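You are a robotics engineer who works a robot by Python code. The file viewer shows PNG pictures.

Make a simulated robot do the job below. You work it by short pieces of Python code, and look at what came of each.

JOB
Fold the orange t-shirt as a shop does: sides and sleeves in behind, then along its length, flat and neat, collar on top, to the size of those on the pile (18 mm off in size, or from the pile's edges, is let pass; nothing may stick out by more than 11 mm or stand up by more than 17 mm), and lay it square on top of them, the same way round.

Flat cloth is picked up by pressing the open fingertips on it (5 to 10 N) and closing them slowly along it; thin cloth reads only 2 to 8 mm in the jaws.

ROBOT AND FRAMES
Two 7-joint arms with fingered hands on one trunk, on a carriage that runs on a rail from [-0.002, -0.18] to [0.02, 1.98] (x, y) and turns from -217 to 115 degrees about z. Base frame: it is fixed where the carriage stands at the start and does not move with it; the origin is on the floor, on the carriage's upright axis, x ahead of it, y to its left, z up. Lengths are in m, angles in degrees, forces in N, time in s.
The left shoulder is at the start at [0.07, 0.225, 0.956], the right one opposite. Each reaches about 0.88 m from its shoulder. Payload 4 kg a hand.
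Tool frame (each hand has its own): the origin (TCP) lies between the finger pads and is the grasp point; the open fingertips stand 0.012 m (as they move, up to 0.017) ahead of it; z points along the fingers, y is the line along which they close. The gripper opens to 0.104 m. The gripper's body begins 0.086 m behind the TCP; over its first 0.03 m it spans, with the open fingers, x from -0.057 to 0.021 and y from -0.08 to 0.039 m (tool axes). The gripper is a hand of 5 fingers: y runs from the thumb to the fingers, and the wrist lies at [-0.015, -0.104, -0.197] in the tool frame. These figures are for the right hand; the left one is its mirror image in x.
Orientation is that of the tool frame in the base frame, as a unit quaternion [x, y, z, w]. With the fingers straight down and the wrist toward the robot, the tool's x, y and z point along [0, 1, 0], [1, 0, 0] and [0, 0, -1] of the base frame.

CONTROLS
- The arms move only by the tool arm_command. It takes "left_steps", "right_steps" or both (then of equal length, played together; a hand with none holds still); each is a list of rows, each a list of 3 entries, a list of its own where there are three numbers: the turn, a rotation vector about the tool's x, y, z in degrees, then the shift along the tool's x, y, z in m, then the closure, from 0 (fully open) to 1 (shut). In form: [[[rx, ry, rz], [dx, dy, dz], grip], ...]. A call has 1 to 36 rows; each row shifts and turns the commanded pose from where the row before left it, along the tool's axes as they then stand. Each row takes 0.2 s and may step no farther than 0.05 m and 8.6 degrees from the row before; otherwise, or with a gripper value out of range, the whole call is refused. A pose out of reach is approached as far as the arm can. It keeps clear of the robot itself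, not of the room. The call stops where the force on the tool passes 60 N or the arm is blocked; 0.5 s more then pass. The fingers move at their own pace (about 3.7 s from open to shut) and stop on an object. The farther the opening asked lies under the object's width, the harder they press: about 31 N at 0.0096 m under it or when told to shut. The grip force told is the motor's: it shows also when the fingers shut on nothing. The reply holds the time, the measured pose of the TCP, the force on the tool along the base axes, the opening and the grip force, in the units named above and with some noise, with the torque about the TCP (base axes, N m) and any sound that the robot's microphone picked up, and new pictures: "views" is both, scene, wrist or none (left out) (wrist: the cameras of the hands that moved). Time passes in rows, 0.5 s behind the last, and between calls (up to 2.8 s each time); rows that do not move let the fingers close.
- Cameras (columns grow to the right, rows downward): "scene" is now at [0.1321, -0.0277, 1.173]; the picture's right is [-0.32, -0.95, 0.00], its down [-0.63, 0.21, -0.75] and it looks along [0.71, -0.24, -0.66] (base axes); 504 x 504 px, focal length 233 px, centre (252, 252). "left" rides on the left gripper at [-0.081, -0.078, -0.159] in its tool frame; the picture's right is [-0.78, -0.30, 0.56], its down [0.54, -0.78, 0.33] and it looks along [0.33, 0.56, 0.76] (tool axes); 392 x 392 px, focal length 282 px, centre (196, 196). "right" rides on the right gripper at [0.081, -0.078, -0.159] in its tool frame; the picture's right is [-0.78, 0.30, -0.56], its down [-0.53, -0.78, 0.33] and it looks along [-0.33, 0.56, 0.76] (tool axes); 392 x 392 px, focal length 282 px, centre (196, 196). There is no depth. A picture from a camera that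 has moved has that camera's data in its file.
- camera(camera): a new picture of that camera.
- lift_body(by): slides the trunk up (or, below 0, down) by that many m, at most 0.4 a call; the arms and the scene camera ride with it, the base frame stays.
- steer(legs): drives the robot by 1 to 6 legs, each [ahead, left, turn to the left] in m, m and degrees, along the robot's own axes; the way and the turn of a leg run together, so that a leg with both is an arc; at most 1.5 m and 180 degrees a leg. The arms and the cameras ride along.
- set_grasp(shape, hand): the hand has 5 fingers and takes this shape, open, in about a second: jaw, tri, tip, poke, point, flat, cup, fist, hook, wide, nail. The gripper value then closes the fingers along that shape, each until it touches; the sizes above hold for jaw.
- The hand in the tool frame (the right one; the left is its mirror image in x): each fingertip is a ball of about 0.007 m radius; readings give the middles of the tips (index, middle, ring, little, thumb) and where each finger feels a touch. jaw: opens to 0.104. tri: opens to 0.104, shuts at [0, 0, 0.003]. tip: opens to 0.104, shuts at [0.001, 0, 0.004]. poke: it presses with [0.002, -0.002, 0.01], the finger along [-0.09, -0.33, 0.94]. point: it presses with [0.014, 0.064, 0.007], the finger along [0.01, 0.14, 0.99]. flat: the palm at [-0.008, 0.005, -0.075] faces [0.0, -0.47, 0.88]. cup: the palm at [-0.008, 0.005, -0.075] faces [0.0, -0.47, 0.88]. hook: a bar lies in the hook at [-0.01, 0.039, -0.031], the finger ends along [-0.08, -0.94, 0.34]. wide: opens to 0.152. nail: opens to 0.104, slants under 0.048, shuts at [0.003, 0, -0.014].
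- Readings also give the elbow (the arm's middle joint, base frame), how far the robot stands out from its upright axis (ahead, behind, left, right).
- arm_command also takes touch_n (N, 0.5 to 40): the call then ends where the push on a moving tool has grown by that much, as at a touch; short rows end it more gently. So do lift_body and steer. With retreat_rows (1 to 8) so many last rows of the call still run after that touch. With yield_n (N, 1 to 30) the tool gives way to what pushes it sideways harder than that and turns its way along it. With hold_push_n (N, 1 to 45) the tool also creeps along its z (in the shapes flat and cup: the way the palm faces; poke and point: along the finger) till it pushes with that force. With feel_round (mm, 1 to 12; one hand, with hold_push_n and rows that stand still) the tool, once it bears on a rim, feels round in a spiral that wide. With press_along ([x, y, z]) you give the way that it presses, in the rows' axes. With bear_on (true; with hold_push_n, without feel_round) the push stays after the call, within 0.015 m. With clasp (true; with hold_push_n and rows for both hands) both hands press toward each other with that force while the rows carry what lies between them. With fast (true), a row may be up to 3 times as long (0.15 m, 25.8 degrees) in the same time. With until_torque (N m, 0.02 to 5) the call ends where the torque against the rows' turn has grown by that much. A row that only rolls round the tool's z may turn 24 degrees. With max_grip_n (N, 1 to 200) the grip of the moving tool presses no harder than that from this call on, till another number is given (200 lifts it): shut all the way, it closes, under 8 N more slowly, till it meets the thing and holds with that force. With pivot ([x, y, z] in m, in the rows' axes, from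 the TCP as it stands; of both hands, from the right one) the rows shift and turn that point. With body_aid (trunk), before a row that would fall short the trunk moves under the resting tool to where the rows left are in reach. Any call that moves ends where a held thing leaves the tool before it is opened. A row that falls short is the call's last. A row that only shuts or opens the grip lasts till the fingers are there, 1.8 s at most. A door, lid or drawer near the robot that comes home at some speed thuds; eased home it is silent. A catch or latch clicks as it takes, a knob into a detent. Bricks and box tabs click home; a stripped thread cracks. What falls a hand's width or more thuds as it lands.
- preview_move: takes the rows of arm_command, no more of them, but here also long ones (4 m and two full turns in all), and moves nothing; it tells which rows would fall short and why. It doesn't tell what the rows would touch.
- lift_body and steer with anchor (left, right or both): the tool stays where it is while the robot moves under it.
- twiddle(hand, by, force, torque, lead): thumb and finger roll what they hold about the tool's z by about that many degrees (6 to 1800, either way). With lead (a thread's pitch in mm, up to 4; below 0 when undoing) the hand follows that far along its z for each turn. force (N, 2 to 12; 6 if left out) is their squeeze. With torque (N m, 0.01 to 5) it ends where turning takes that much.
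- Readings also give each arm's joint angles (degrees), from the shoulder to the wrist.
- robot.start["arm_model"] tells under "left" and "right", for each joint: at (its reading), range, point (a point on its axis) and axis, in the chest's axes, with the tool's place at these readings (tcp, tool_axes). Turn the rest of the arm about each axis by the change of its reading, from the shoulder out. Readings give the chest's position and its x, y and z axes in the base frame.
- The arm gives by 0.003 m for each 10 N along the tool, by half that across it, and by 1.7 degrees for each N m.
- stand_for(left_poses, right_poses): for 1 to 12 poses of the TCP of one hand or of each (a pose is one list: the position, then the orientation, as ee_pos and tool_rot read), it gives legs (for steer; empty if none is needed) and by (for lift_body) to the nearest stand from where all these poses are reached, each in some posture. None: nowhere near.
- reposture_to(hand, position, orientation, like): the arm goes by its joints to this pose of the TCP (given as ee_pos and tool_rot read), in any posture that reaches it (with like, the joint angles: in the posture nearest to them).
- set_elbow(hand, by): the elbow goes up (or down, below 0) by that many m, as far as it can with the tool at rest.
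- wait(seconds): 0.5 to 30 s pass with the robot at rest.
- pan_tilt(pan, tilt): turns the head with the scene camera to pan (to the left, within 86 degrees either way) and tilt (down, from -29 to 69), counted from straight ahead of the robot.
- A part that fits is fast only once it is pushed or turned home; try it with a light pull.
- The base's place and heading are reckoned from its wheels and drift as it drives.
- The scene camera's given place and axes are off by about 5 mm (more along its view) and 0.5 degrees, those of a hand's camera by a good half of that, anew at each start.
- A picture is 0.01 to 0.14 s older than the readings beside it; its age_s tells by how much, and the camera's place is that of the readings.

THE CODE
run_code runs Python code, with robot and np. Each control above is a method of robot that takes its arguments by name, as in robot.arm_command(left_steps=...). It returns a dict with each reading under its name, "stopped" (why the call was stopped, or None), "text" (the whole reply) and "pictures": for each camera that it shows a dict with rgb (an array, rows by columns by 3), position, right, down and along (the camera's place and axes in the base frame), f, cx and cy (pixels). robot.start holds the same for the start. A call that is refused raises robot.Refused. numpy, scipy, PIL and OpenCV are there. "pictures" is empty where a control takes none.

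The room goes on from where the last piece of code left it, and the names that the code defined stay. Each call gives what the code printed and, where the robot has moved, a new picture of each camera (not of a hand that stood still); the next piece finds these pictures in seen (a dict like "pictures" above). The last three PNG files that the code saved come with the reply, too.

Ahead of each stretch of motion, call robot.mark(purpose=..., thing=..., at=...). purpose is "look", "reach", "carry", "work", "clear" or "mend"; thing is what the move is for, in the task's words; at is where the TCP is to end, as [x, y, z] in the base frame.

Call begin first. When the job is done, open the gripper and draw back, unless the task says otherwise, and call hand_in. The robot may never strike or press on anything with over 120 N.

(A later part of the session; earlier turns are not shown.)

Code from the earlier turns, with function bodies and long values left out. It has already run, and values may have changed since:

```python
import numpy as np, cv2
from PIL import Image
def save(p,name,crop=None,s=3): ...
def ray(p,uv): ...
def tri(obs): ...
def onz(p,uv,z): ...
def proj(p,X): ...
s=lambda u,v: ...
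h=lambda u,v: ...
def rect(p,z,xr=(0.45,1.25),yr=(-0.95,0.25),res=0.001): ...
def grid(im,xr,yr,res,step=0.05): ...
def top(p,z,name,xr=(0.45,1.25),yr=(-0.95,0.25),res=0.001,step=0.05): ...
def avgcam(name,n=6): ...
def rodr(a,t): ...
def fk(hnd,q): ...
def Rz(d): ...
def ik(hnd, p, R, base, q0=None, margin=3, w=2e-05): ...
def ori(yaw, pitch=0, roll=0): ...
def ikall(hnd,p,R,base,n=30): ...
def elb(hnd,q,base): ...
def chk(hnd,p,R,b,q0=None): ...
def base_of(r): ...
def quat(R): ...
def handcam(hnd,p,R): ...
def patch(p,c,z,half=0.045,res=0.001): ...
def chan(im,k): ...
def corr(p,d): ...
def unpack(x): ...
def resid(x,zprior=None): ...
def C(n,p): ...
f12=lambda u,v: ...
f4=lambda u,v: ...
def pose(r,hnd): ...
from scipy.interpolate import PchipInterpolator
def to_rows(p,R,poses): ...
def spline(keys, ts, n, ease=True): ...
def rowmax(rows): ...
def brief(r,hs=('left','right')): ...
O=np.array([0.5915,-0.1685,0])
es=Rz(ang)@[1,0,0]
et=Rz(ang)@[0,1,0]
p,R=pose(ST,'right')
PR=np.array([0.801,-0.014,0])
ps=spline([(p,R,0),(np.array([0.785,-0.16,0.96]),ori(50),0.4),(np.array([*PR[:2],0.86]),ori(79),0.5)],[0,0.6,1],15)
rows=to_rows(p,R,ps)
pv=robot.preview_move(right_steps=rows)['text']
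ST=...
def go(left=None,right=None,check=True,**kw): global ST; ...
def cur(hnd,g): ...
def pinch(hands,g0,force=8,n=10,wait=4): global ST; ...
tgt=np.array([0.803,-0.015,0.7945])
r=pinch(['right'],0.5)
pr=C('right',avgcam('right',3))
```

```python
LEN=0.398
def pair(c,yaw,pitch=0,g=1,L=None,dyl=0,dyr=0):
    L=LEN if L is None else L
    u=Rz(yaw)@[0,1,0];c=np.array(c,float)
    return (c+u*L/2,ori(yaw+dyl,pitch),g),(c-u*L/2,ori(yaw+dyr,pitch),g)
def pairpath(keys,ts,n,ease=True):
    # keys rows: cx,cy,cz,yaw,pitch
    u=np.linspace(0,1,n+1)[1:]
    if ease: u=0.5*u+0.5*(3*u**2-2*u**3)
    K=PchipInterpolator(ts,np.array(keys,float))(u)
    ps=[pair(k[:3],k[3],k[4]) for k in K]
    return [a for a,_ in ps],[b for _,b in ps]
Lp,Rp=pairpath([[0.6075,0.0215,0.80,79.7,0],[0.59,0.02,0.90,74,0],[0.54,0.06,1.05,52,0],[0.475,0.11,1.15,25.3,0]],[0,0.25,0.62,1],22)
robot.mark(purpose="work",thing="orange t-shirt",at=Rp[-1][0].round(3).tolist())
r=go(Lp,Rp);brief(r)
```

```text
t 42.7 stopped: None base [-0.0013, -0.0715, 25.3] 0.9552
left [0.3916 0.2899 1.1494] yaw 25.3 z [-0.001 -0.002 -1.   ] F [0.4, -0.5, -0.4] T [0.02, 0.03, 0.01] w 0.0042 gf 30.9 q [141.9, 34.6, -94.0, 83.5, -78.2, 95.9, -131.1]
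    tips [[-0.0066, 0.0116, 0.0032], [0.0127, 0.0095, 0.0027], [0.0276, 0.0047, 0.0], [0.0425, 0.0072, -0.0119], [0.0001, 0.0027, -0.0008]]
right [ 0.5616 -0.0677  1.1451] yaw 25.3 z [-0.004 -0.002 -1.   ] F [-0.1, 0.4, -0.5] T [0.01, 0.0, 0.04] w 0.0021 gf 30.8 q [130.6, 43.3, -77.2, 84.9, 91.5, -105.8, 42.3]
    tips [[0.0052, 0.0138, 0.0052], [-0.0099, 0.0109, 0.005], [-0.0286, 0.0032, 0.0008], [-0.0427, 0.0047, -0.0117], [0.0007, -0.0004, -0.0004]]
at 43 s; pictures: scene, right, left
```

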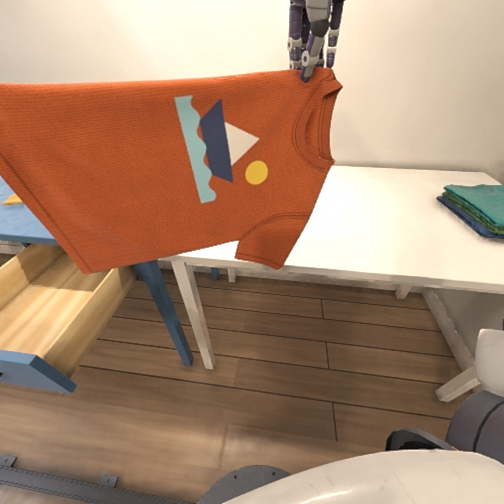

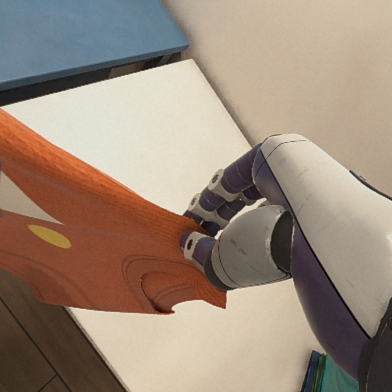

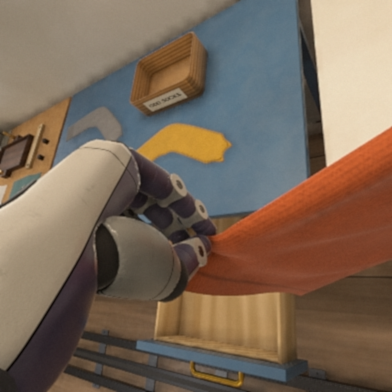

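```python
robot.mark(purpose="work",thing="orange t-shirt",at=[0.51,-0.385,1.147])
r=robot.steer(legs=[[-0.0175,-0.078,-25.3]]);ST=r;brief(r)
```

```text
t 44.9 stopped: None base [0.0, -0.1524, 0.4] 0.9552
left [0.5091 0.0085 1.1498] yaw 0.2 z [-0.001  0.001 -1.   ] F [-0.2, -0.6, -0.3] T [0.0, -0.03, 0.02] w 0.0042 gf 30.4 q [141.9, 34.5, -94.0, 83.5, -78.2, 95.9, -131.0]
    tips [[-0.0066, 0.0116, 0.0032], [0.0127, 0.0095, 0.0027], [0.0276, 0.0047, 0.0], [0.0425, 0.0072, -0.0119], [-0.0002, 0.0028, -0.0007]]
right [ 0.5103 -0.3881  1.1451] yaw 0.2 z [-0.006 -0.    -1.   ] F [-0.1, 0.6, -0.8] T [0.0, -0.05, 0.02] w 0.0018 gf 31.2 q [130.6, 43.3, -77.1, 84.8, 91.5, -105.9, 42.1]
    tips [[0.0052, 0.0138, 0.0052], [-0.0102, 0.0109, 0.0056], [-0.0286, 0.0032, 0.0008], [-0.0427, 0.0047, -0.0117], [0.0, -0.0017, 0.0003]]
at 45 s; pictures: scene, right, left
```

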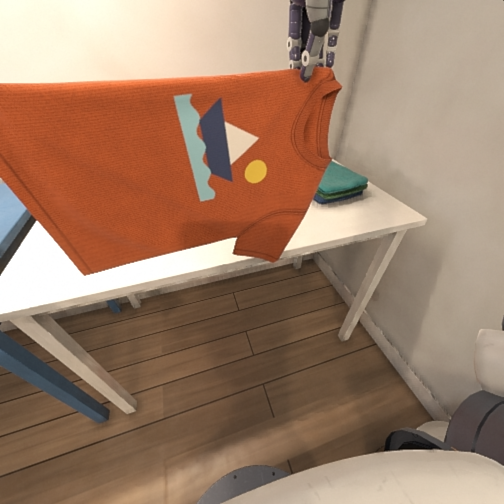

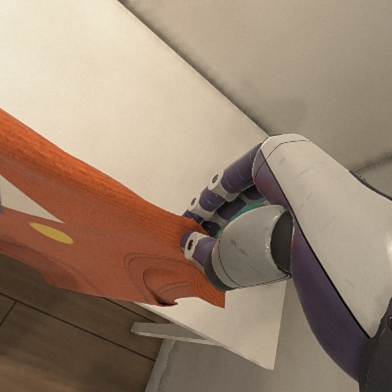

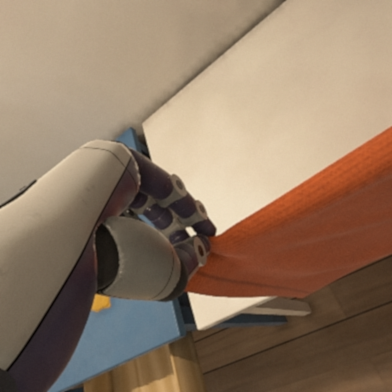

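```python
def rectx(p,x,yr,zr,res=0.0007):
    ys=np.arange(yr[1],yr[0],-res);zs=np.arange(zr[1],zr[0],-res);Y,Z=np.meshgrid(ys,zs)
    V=np.stack([np.full_like(Y,x),Y,Z],-1)-p['position'];zz=np.maximum(V@p['along'],1e-3)
    u=p['cx']+p['f']*(V@p['right'])/zz;v=p['cy']+p['f']*(V@p['down'])/zz
    return grid(cv2.remap(p['rgb'],(u-0.5).astype(np.float32),(v-0.5).astype(np.float32),cv2.INTER_CUBIC),zr,yr,res,0.02)
ps_=C('scene',avgcam('scene',4))
Image.fromarray(rectx(ps_,0.503,(-0.5,0.1),(0.74,1.2),0.0005)).save('a.png')
def st(x,y): v=np.array([x,y,0])-O;return np.array([v@es,v@et]).round(4)
for k,v in dict(wvL=(0.8404,-0.128),wvR=(0.815,-0.286),sail=(0.943,-0.218),sun=(0.925,-0.273),colL=(1.092,-0.193),colR=(1.073,-0.307),pitR=(0.85,-0.396),pitL=(0.91,-0.036),topR=(0.917,-0.505),lowR=(0.831,-0.43),seamR=(1.011,-0.395)).items(): print(k,st(*v))
```

```text
wvL [0.2389 0.0806]
wvR [ 0.2397 -0.0794]
sail [0.3549 0.0086]
sun [ 0.3461 -0.0486]
colL [0.4978 0.0576]
colR [ 0.4977 -0.058 ]
pitR [ 0.2922 -0.1822]
pitL [0.2926 0.1827]
topR [ 0.3761 -0.2788]
lowR [ 0.279  -0.2189]
seamR [ 0.4509 -0.1549]
at 46 s; pictures: a.png
```

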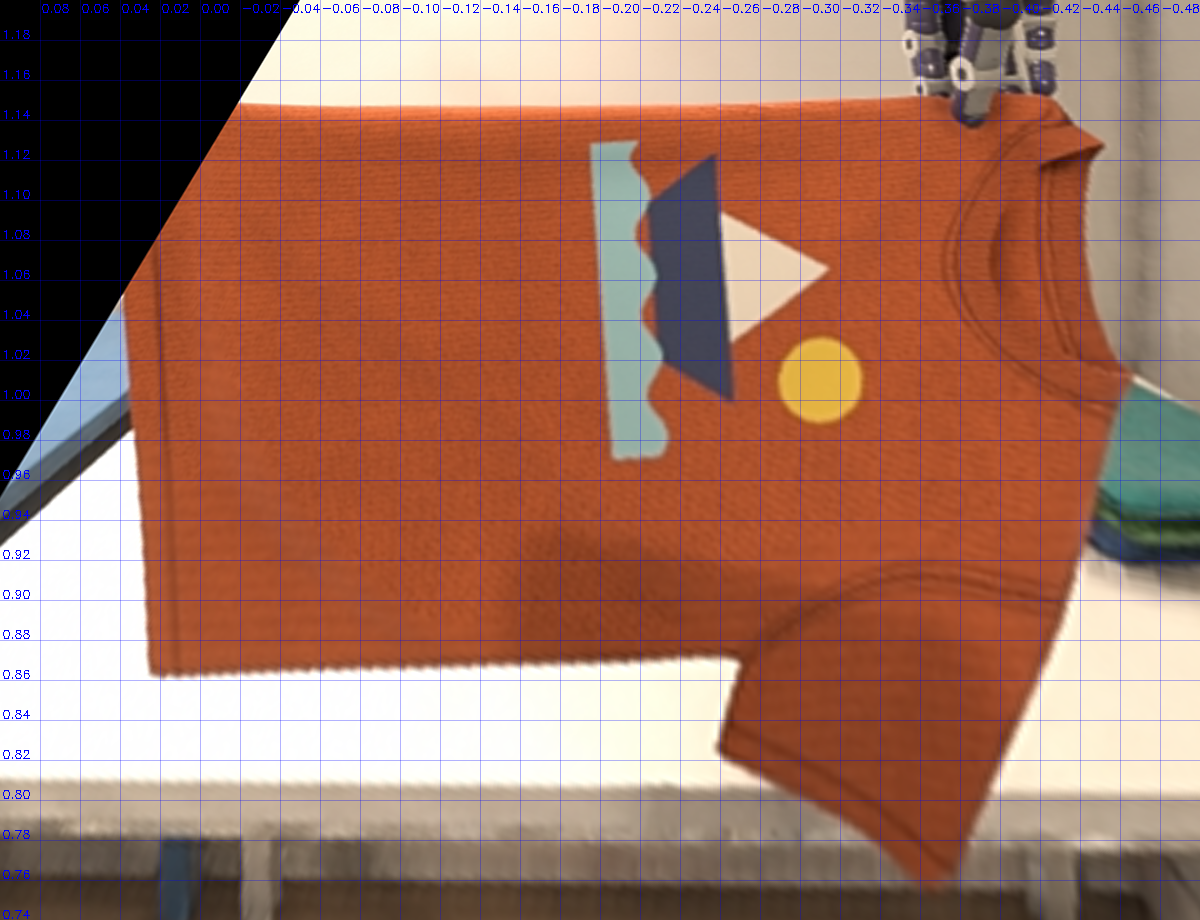

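```python
Lp,Rp=pairpath([[0.5097,-0.19,1.1475,0.2,0],[0.53,-0.165,1.05,0,0],[0.582,-0.152,0.978,0,0],[0.64,-0.15,0.925,0,0],[0.69,-0.15,0.87,0,0],[0.745,-0.15,0.825,0,0],[0.805,-0.15,0.799,0,0]],[0,0.18,0.36,0.52,0.68,0.84,1],30)
robot.mark(purpose="work",thing="orange t-shirt",at=Rp[-1][0].round(3).tolist())
r=go(Lp,Rp);brief(r)
def tops(name='a.png',z=0.783,xr=(0.45,0.9),yr=(-0.52,0.16),res=0.0006,cams=('scene',)):
    ims=[]
    for n in cams:
        CAM[n]=C(n,avgcam(n,3));ims.append(grid(rect(CAM[n],z,xr,yr,res),xr,yr,res,0.02))
    for i,im in enumerate(ims): Image.fromarray(im).save('abc'[i]+'.png')
CAM={}
tops(cams=('scene','left','right'))
```

```text
t 52.9 stopped: None base [0.0, -0.1525, 0.4] 0.9545
left [0.8038 0.0492 0.7996] yaw 0.2 z [ 0.  0. -1.] F [-0.3, -0.7, 0.2] T [0.03, -0.01, 0.03] w 0.0042 gf 31.3 q [97.9, 17.9, -102.4, 40.2, -92.9, 55.4, -153.8]
    tips [[-0.0066, 0.0116, 0.0032], [0.0127, 0.0095, 0.0027], [0.0276, 0.0047, 0.0], [0.0425, 0.0072, -0.0119], [-0.0002, 0.0028, -0.0007]]
right [ 0.8032 -0.3483  0.7993] yaw -0.2 z [-0.001 -0.001 -1.   ] F [-0.6, 0.4, 1.1] T [0.01, -0.02, 0.03] w 0.0018 gf 30.6 q [92.8, 19.2, -87.0, 41.7, 73.2, -60.9, 26.5]
    tips [[0.0052, 0.0138, 0.0052], [-0.0102, 0.0109, 0.0056], [-0.0286, 0.0032, 0.0008], [-0.0427, 0.0047, -0.0117], [0.0, -0.0017, 0.0003]]
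at 53 s; pictures: scene, right, left, a.png, b.png, c.png
```

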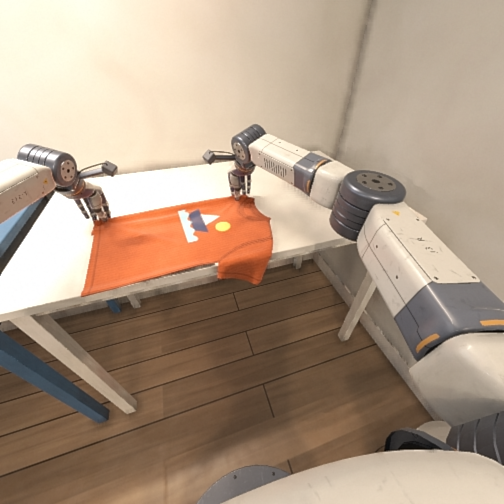

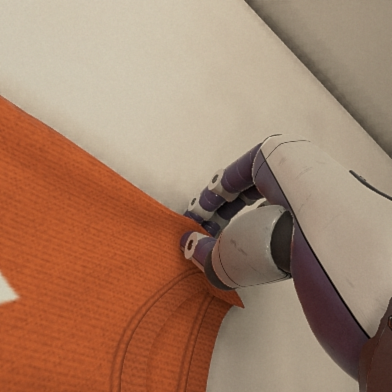

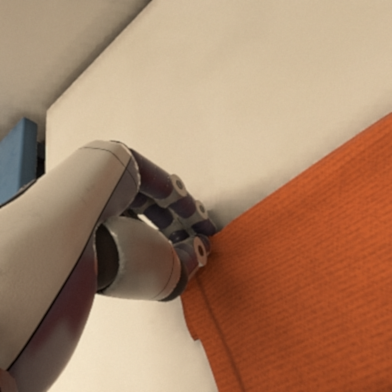

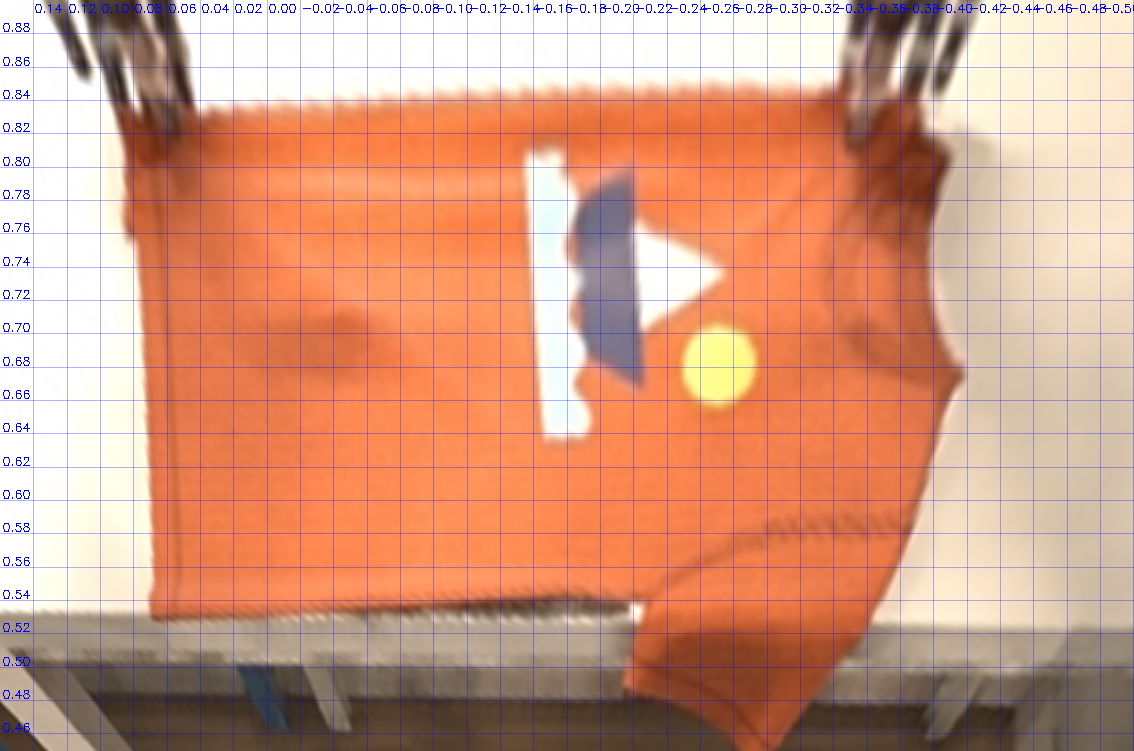

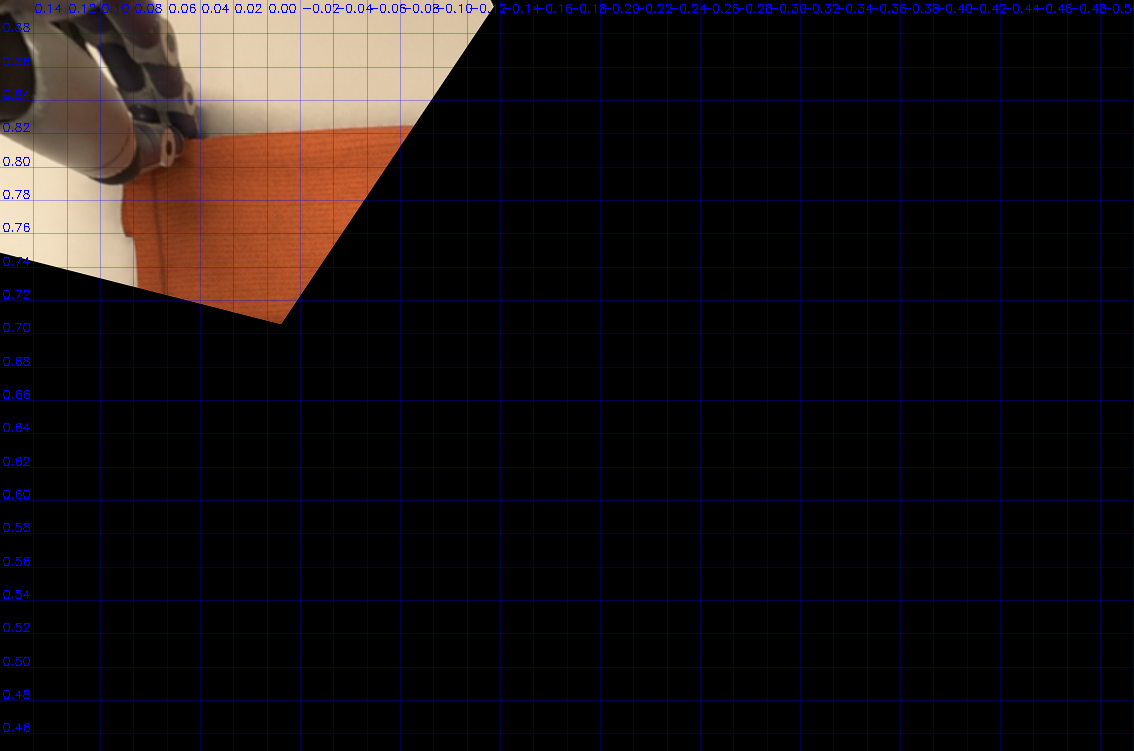

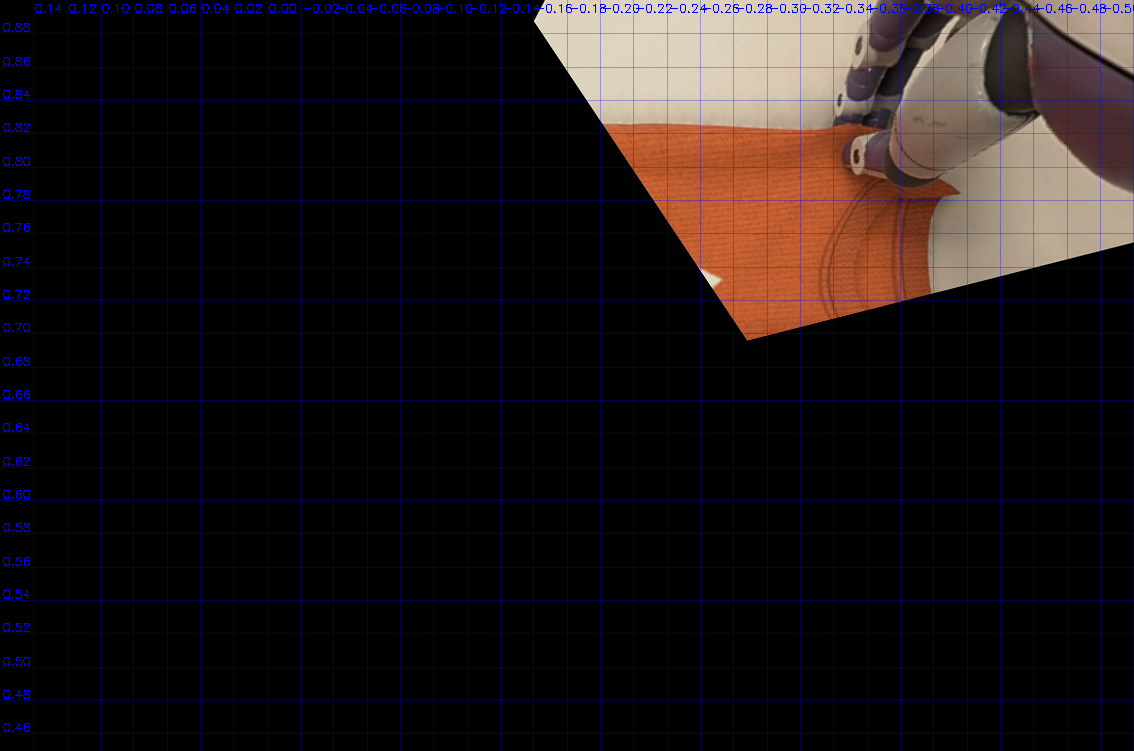

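```python
robot.mark(purpose="clear",thing="orange t-shirt",at=[0.64,-0.345,0.88])
def rel(hnd,ytgt):
    p,R=pose(ST,hnd);R=ori(0)
    out=[(p+[0,0,-0.002],R,1)]
    for i,g in enumerate([0.94,0.88,0.82,0.76,0.70]): out.append((p+[0.0025*(i+1),0,-0.002+0.0005*i],R,g))
    out+=spline([out[-1],(p+[0.008,0,0.04],R,0.6),(np.array([0.73,ytgt,0.885]),R,0.5),(np.array([0.635,ytgt,0.88]),R,0.5)],[0,0.3,0.65,1],11)
    return out
r=go(rel('left',0.04),rel('right',-0.34));brief(r)
tops(cams=('scene','left','right'))
```

```text
t 57.3 stopped: None base [-0.0001, -0.1525, 0.4] 0.9555
left [0.6357 0.0415 0.8794] yaw -0.3 z [ 0.     0.003 -1.   ] F [0.5, -0.3, -0.3] T [0.04, 0.04, 0.01] w 0.0513 gf 0.1 q [116.2, 41.8, -106.4, 94.1, -100.3, 67.1, -125.0]
    tips [[-0.006, 0.0328, 0.0041], [0.0117, 0.0328, 0.0044], [0.0277, 0.034, 0.0007], [0.0423, 0.0357, -0.0126], [0.001, -0.034, 0.0037]]
right [ 0.6359 -0.3409  0.8792] yaw 0.3 z [-0.001 -0.004 -1.   ] F [0.2, 0.0, 0.0] T [-0.01, 0.03, 0.02] w 0.0504 gf 0.0 q [104.1, 43.2, -89.2, 94.5, 71.9, -76.8, 53.2]
    tips [[0.0067, 0.0325, 0.0036], [-0.0109, 0.0328, 0.0043], [-0.0291, 0.0334, 0.0003], [-0.0423, 0.0364, -0.0125], [-0.0003, -0.034, 0.0025]]
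at 57 s; pictures: scene, right, left, a.png, b.png, c.png
```

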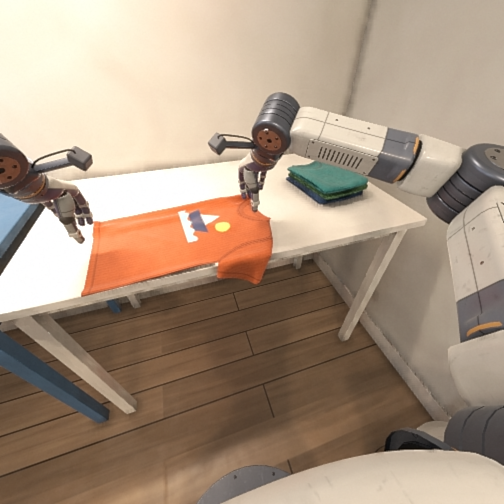

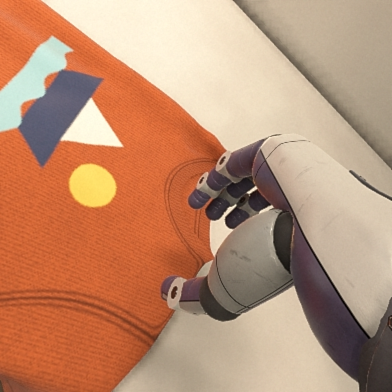

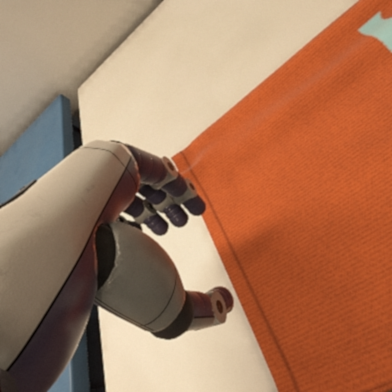

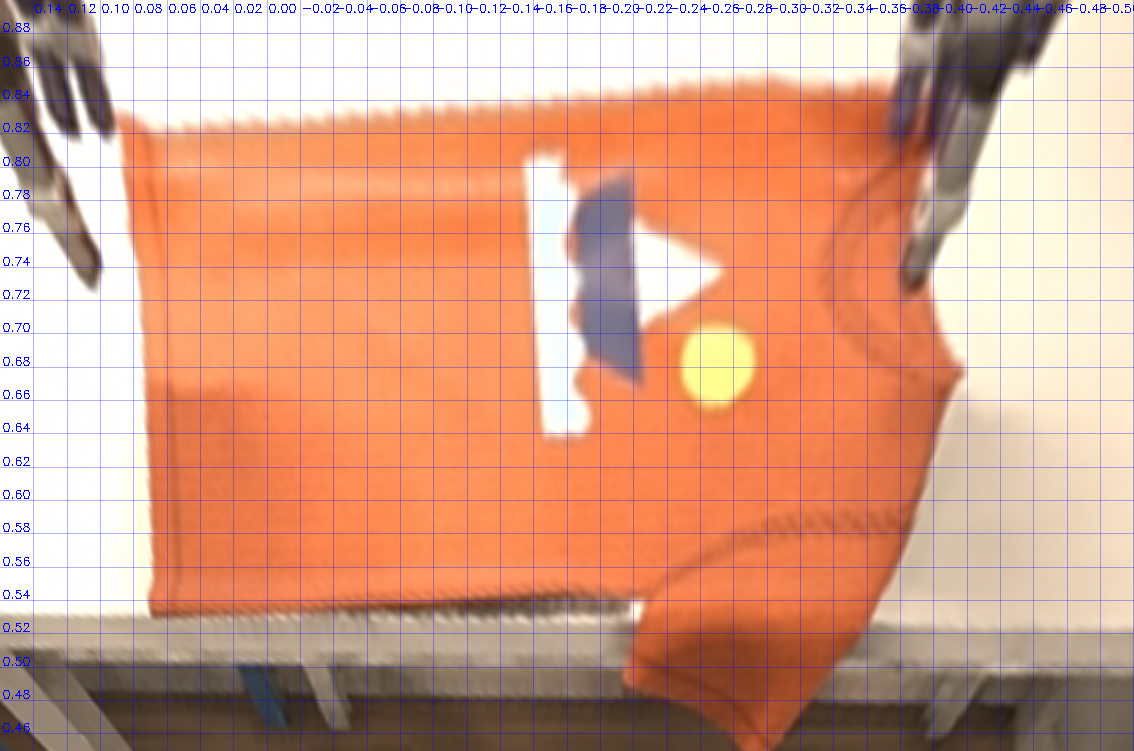

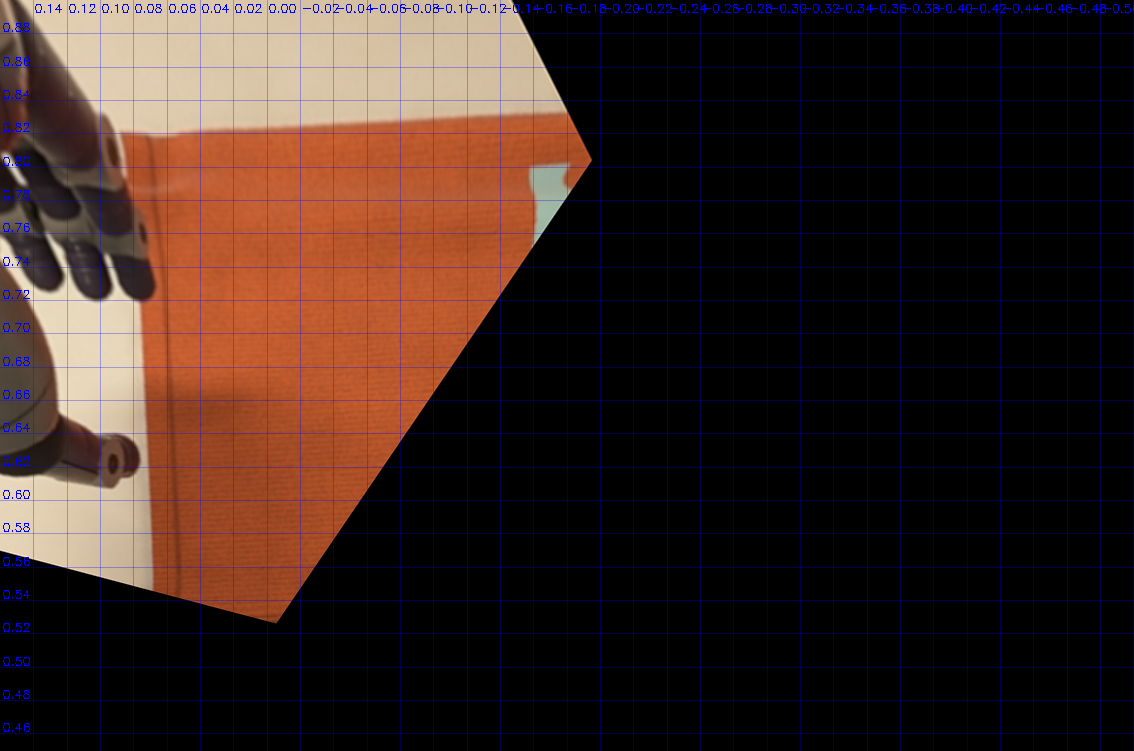

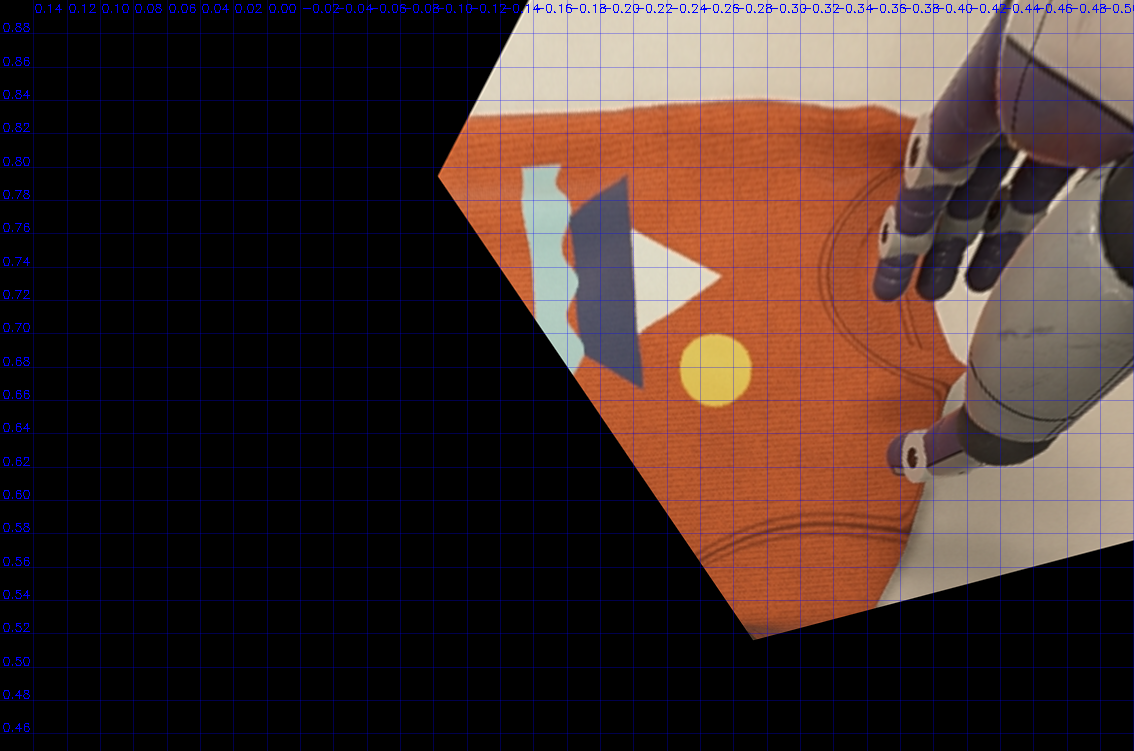

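```python
A_=np.array([0.6225,0.036,0.7945]);B_=np.array([0.6295,-0.359,0.7945])
robot.mark(purpose="reach",thing="orange t-shirt",at=B_.round(3).tolist())
r=go(spline([cur('left',.5),(A_,ori(1,0.3),.5)],[0,1],6),spline([cur('right',.5),(B_,ori(1,0.7),.5)],[0,1],6),views='none');brief(r)
def pinch2(hands,g0,shift,force=8,n=10,wait=4):
    global ST
    gs=np.linspace(g0,1,n+1)[1:];k=int(round(n*(0.9-g0)/(1-g0)))
    rows=[[[0,0,0],[0,0,0],g0]]*wait+[[[0,0,0],[0,shift/k if i<k else 0,0],float(g)] for i,g in enumerate(gs)]+[[[0,0,0],[0,0,0],1.0]]*3
    ST=robot.arm_command(**{hnd+'_steps':rows for hnd in hands},hold_push_n=force,views='both');return ST
robot.mark(purpose="work",thing="orange t-shirt",at=[0.65,-0.359,0.792])
r=pinch2(['left','right'],0.5,0.020);brief(r)
tops(cams=('scene','left','right'))
```

```text
t 58.9 stopped: None base [0.0, -0.1525, 0.4] 0.9553
left [0.6231 0.0351 0.7944] yaw 0.9 z [ 0.006  0.    -1.   ] F [0.0, -0.1, 0.1] T [0.02, -0.01, 0.02] w 0.0513 gf 0.1 q [110.2, 42.9, -111.0, 100.8, -110.9, 61.7, -113.8]
    tips [[-0.006, 0.0328, 0.0041], [0.0117, 0.0328, 0.0044], [0.0277, 0.034, 0.0007], [0.0423, 0.0357, -0.0126], [0.001, -0.034, 0.0037]]
right [ 0.6291 -0.3585  0.794 ] yaw 0.8 z [ 0.008  0.003 -1.   ] F [0.2, -0.1, 0.5] T [-0.01, 0.02, 0.0] w 0.0504 gf 0.1 q [96.5, 48.2, -92.8, 100.2, 64.0, -68.6, 57.0]
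    tips [[0.0067, 0.0325, 0.0036], [-0.0109, 0.0328, 0.0043], [-0.0291, 0.0334, 0.0003], [-0.0423, 0.0364, -0.0125], [-0.0003, -0.034, 0.0025]]
t 62.9 stopped: None base [0.0, -0.1525, 0.4] 0.9553
left [0.6419 0.0343 0.7918] yaw 1.1 z [ 0.011 -0.003 -1.   ] F [-1.2, -0.3, 8.0] T [-0.03, -0.07, -0.02] w 0.0078 gf 31.6 q [108.5, 41.0, -110.6, 96.2, -110.7, 60.2, -115.5]
    tips [[-0.0036, 0.0099, 0.0032], [0.0113, 0.0093, 0.0036], [0.0268, 0.0064, 0.0004], [0.0425, 0.0083, -0.012], [-0.0005, -0.0039, 0.0005]]
right [ 0.6491 -0.3579  0.7918] yaw 0.8 z [ 0.025  0.006 -1.   ] F [-0.4, -0.3, 8.6] T [-0.02, -0.04, -0.02] w 0.0042 gf 30.8 q [95.3, 46.0, -92.3, 95.6, 63.5, -66.8, 55.2]
    tips [[0.0137, 0.0052, 0.0027], [-0.0113, 0.0097, 0.0026], [-0.0282, 0.0046, 0.0002], [-0.043, 0.0076, -0.0123], [0.0008, 0.0021, -0.0018]]
    left_mean force [-1.42, -0.72, 8.43]
    right_mean force [-0.78, 0.12, 8.44]
at 63 s; pictures: scene, right, left, a.png, b.png, c.png
```

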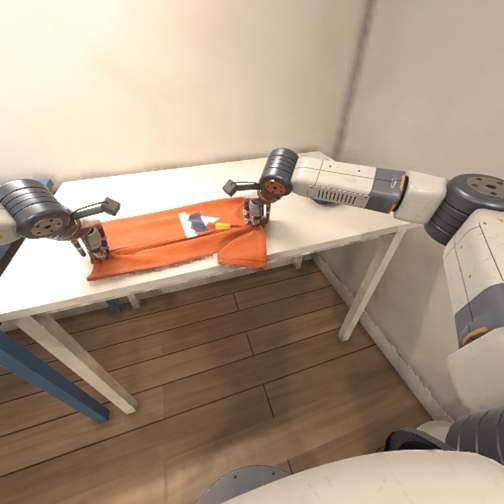

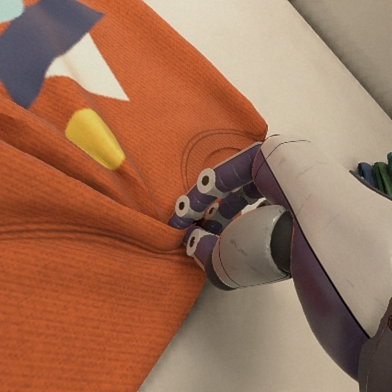

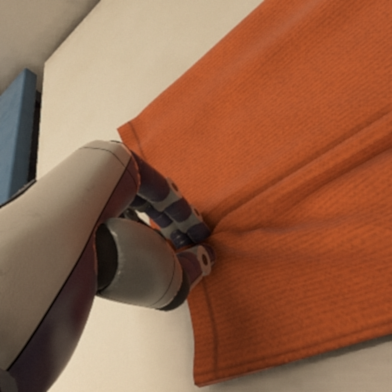

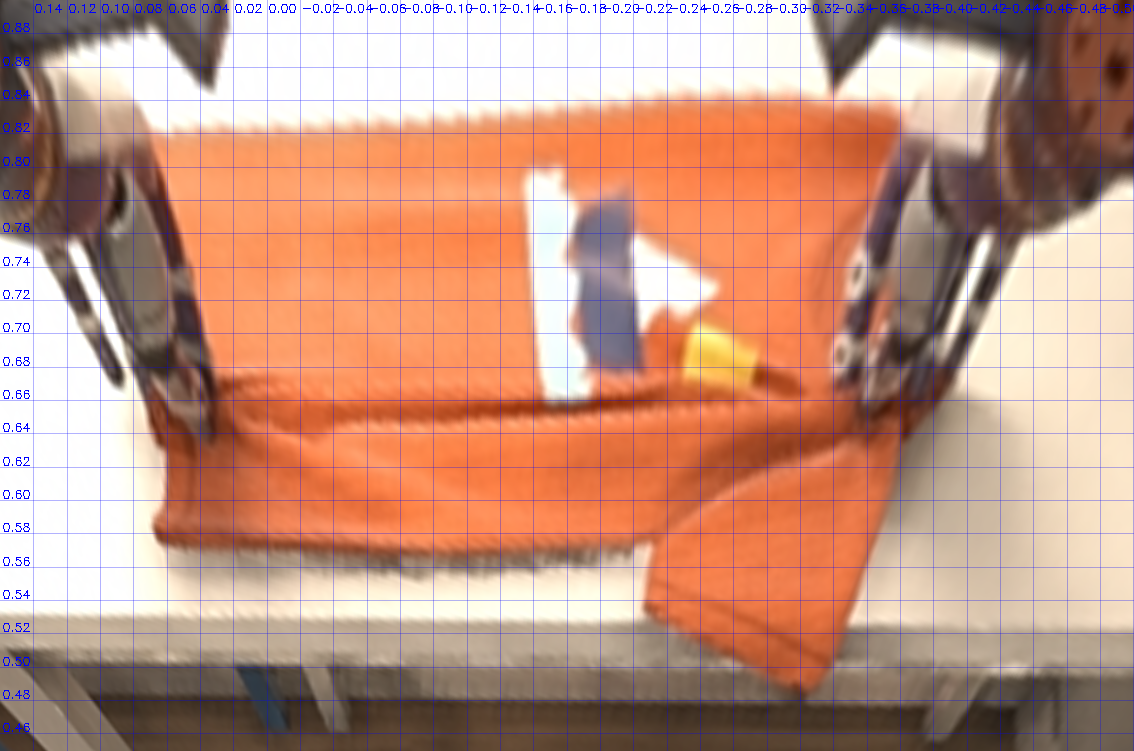

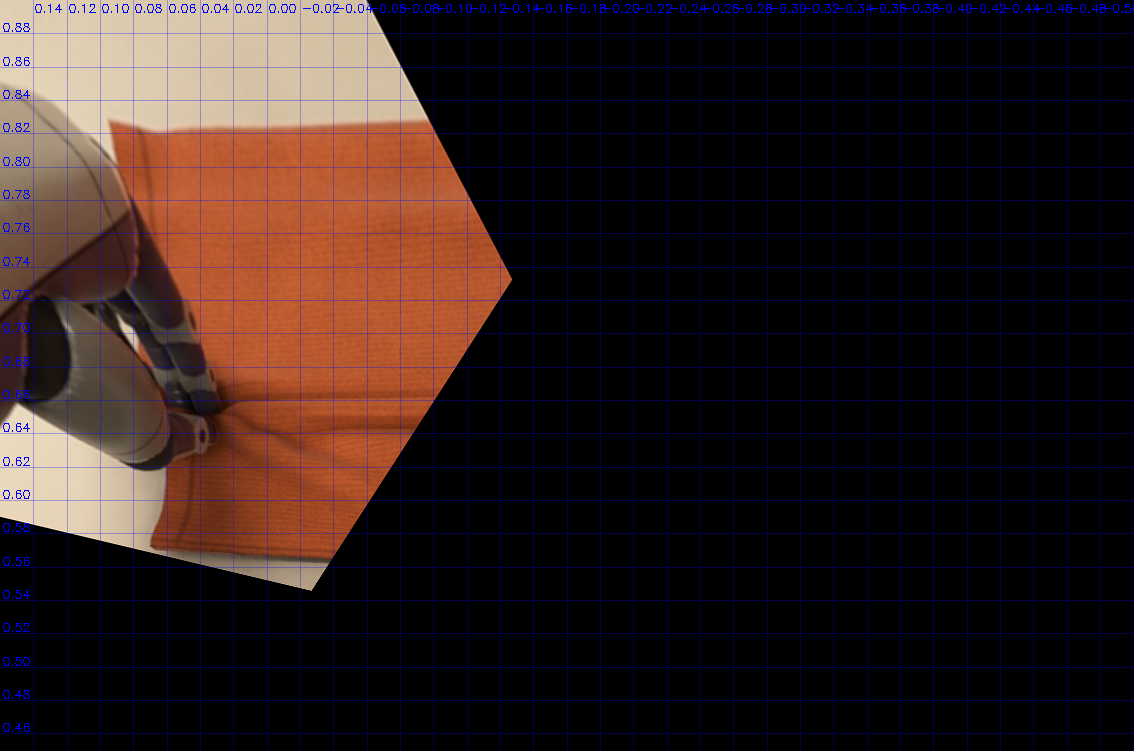

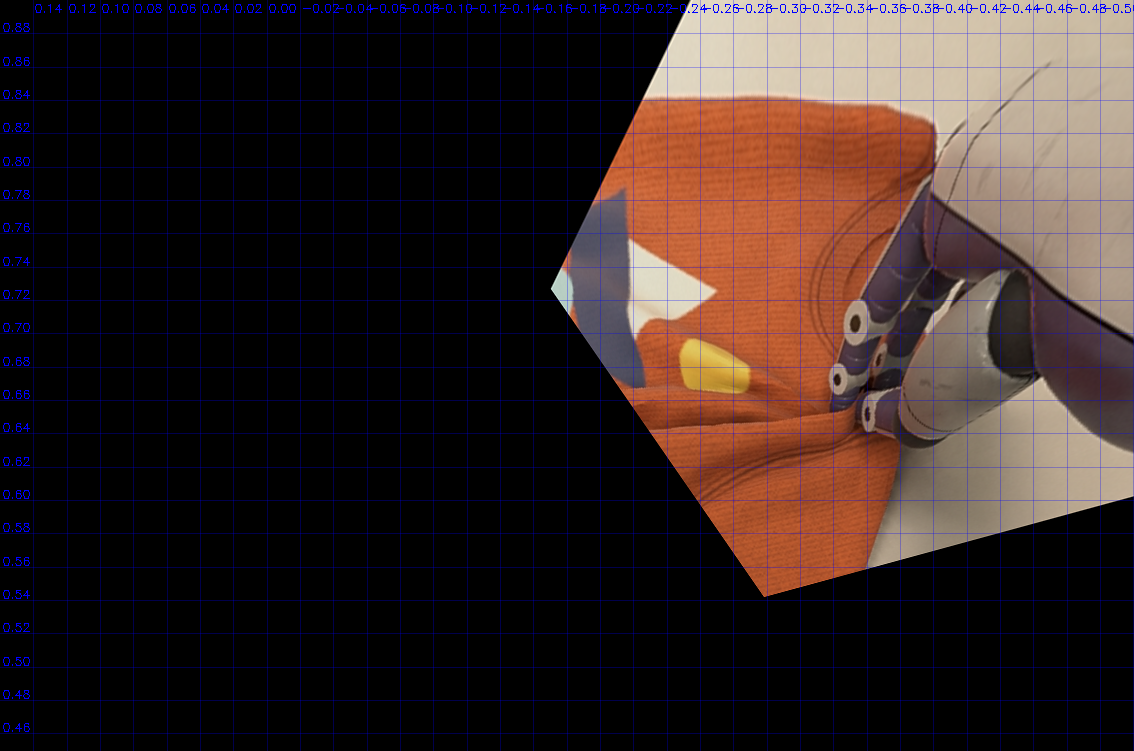

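```python
def unpress(hnd):
    # the commanded pose lies deeper than the measured one by the arm's give
    p,R=pose(ST,hnd);F=np.array(ST[hnd+'_wrist_force']);ST[hnd+'_ee_pos']=(p-np.array([0.00015*F[0],0.00015*F[1],0.0003*F[2]])).tolist()
unpress('left');unpress('right')
LEN=0.396
Lp,Rp=pairpath([[0.6455,-0.162,0.790,1,0.6],[0.654,-0.162,0.835,1,0],[0.687,-0.162,0.89,1,0],[0.737,-0.162,0.93,1,0],[0.792,-0.162,0.951,1,0]],[0,0.25,0.5,0.75,1],16)
robot.mark(purpose="work",thing="orange t-shirt",at=Rp[-1][0].round(3).tolist())
r=go(Lp,Rp);brief(r)
CAM['scene']=C('scene',avgcam('scene',4));save(CAM['scene'],'a.png',(40,90,320,280),5)
Image.fromarray(rectx(CAM['scene'],0.785,(-0.5,0.15),(0.72,1.0),0.0005)).save('b.png')
```

```text
t 67.1 stopped: None base [0.0, -0.1525, 0.4] 0.9555
left [0.7898 0.0367 0.9461] yaw 1.1 z [-0.007 -0.001 -1.   ] F [0.2, -0.5, -0.5] T [0.02, 0.01, 0.01] w 0.0003 gf 30.5 q [109.1, 12.3, -98.5, 30.6, -88.8, 69.3, -160.0]
    tips [[-0.0076, 0.0117, 0.0055], [0.0109, 0.0056, 0.0032], [0.0266, 0.0022, -0.0001], [0.0422, 0.0044, -0.0116], [-0.002, 0.0009, -0.0002]]
right [ 0.7974 -0.3603  0.9452] yaw 1.0 z [-0.01  -0.001 -1.   ] F [0.2, 0.4, -0.3] T [0.0, 0.03, 0.0] w 0.0024 gf 30.8 q [105.3, 12.3, -83.0, 25.2, 79.3, -72.3, 12.6]
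    tips [[0.0044, 0.0083, 0.0043], [-0.0119, 0.0112, 0.0034], [-0.0275, 0.0034, 0.0004], [-0.0429, 0.0061, -0.012], [-0.0033, 0.0034, -0.0021]]
at 67 s; pictures: scene, right, left, a.png, b.png
```

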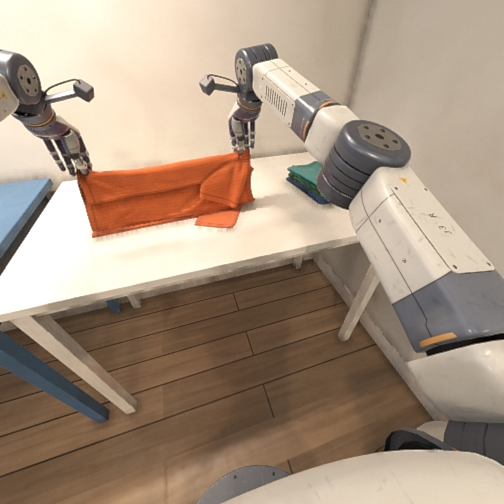

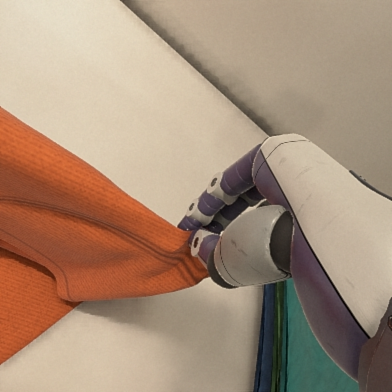

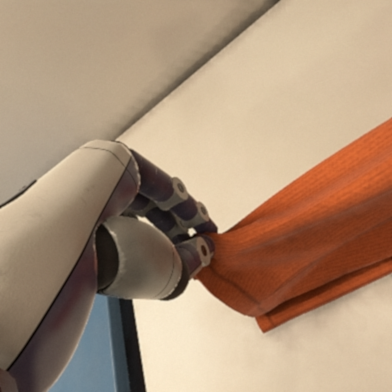

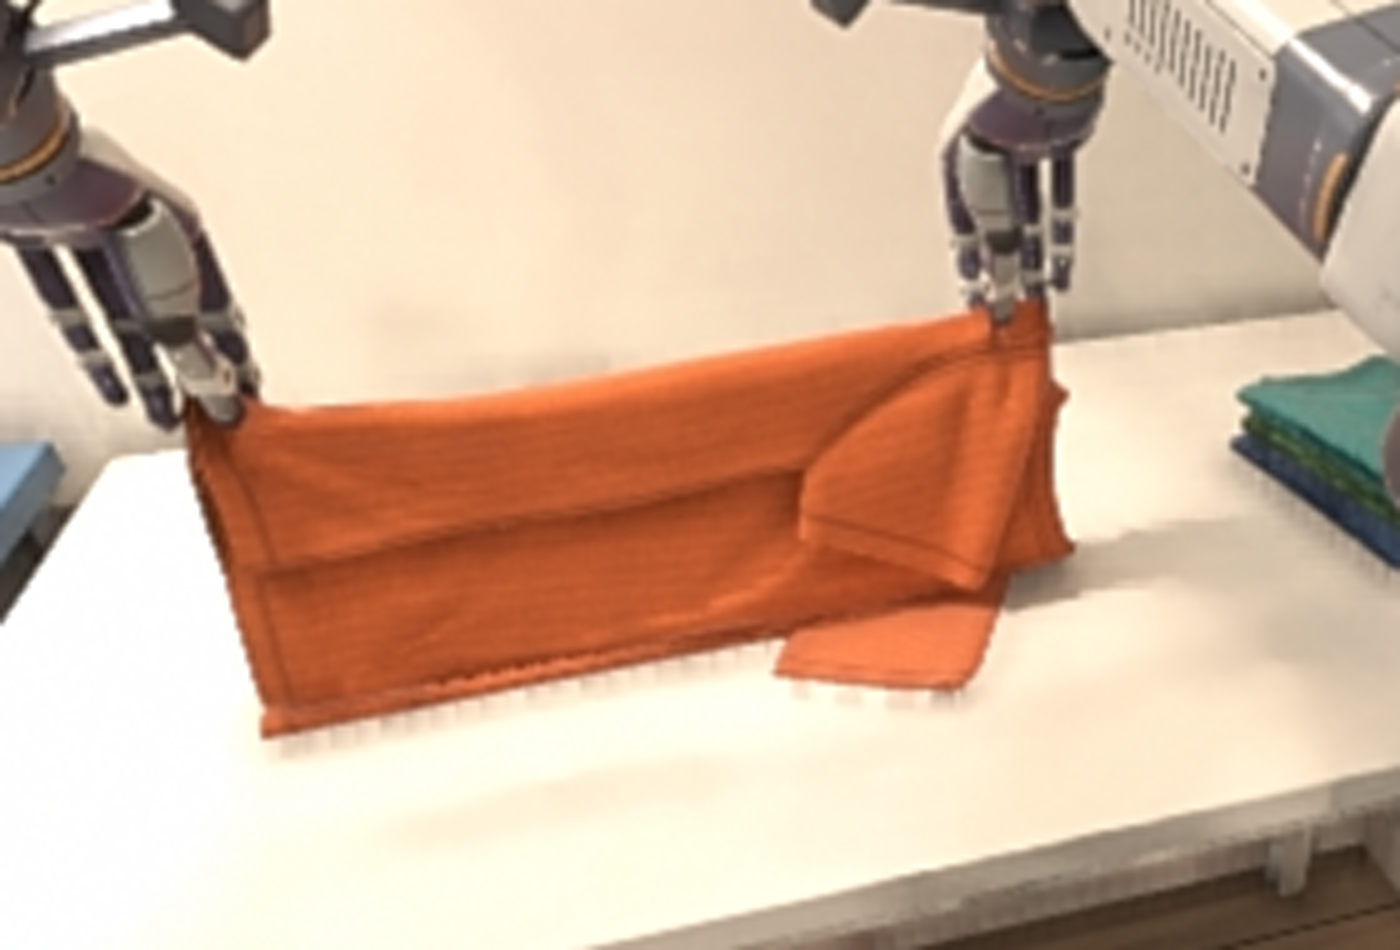

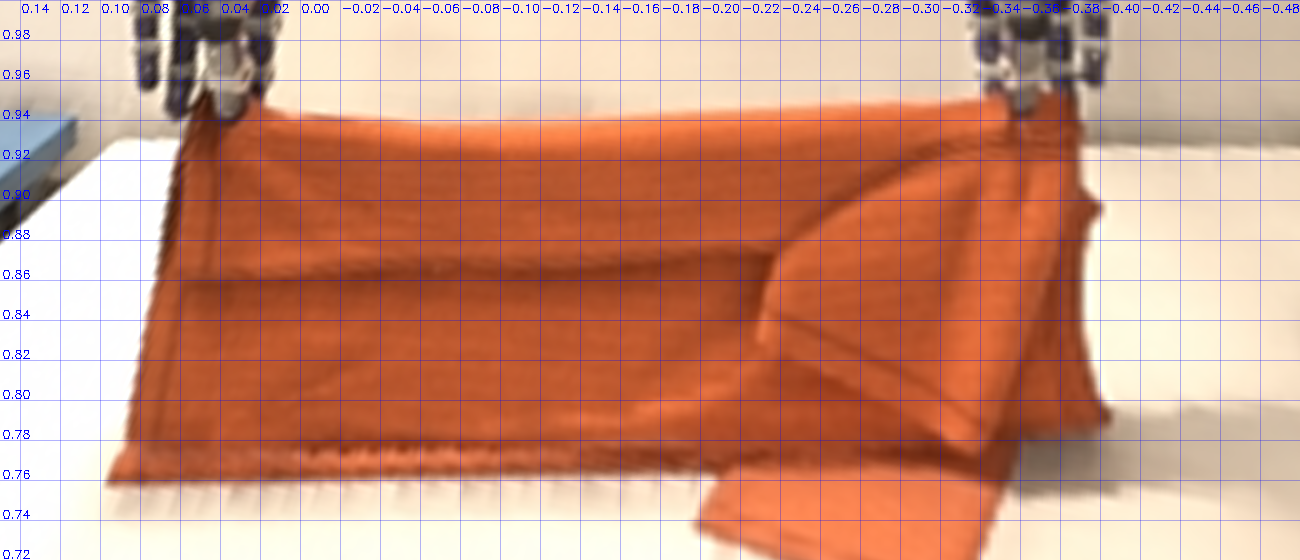

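```python
CAM['right']=C('right',avgcam('right',4));CAM['left']=C('left',avgcam('left',4))
save(CAM['right'],'a.png',(0,130,260,392),4);save(CAM['left'],'b.png',(160,110,392,360),4)
f5=lambda u,v:(40+u/5,90+v/5)
print('sleeve tip',tri([(CAM['scene'],f5(978,588)),(CAM['right'],(70,302))]))
print('far flap hem corner',tri([(CAM['scene'],f5(262,738)),(CAM['left'],(263,333))]))
print('near flap hem corner',tri([(CAM['scene'],f5(232,575)),(CAM['left'],(252,316))]))
print('far sleeve',onz(CAM['scene'],f5(775,672),0.782),onz(CAM['scene'],f5(965,686),0.782))
```

```text
sleeve tip (array([ 0.74610556, -0.32976205,  0.79830881]), [np.float64(0.0015483346488081241), np.float64(0.0015483346488081179)])
far flap hem corner (array([0.74622423, 0.08131274, 0.78352424]), [np.float64(0.000526786715259323), np.float64(0.0005267867152593025)])
near flap hem corner (array([0.7510514 , 0.05243041, 0.87693048]), [np.float64(0.0035497719658224933), np.float64(0.003549771965822479)])
far sleeve [ 0.72006424 -0.19587744  0.782     ] [ 0.67011522 -0.298426    0.782     ]
at 68 s; pictures: a.png, b.png
```

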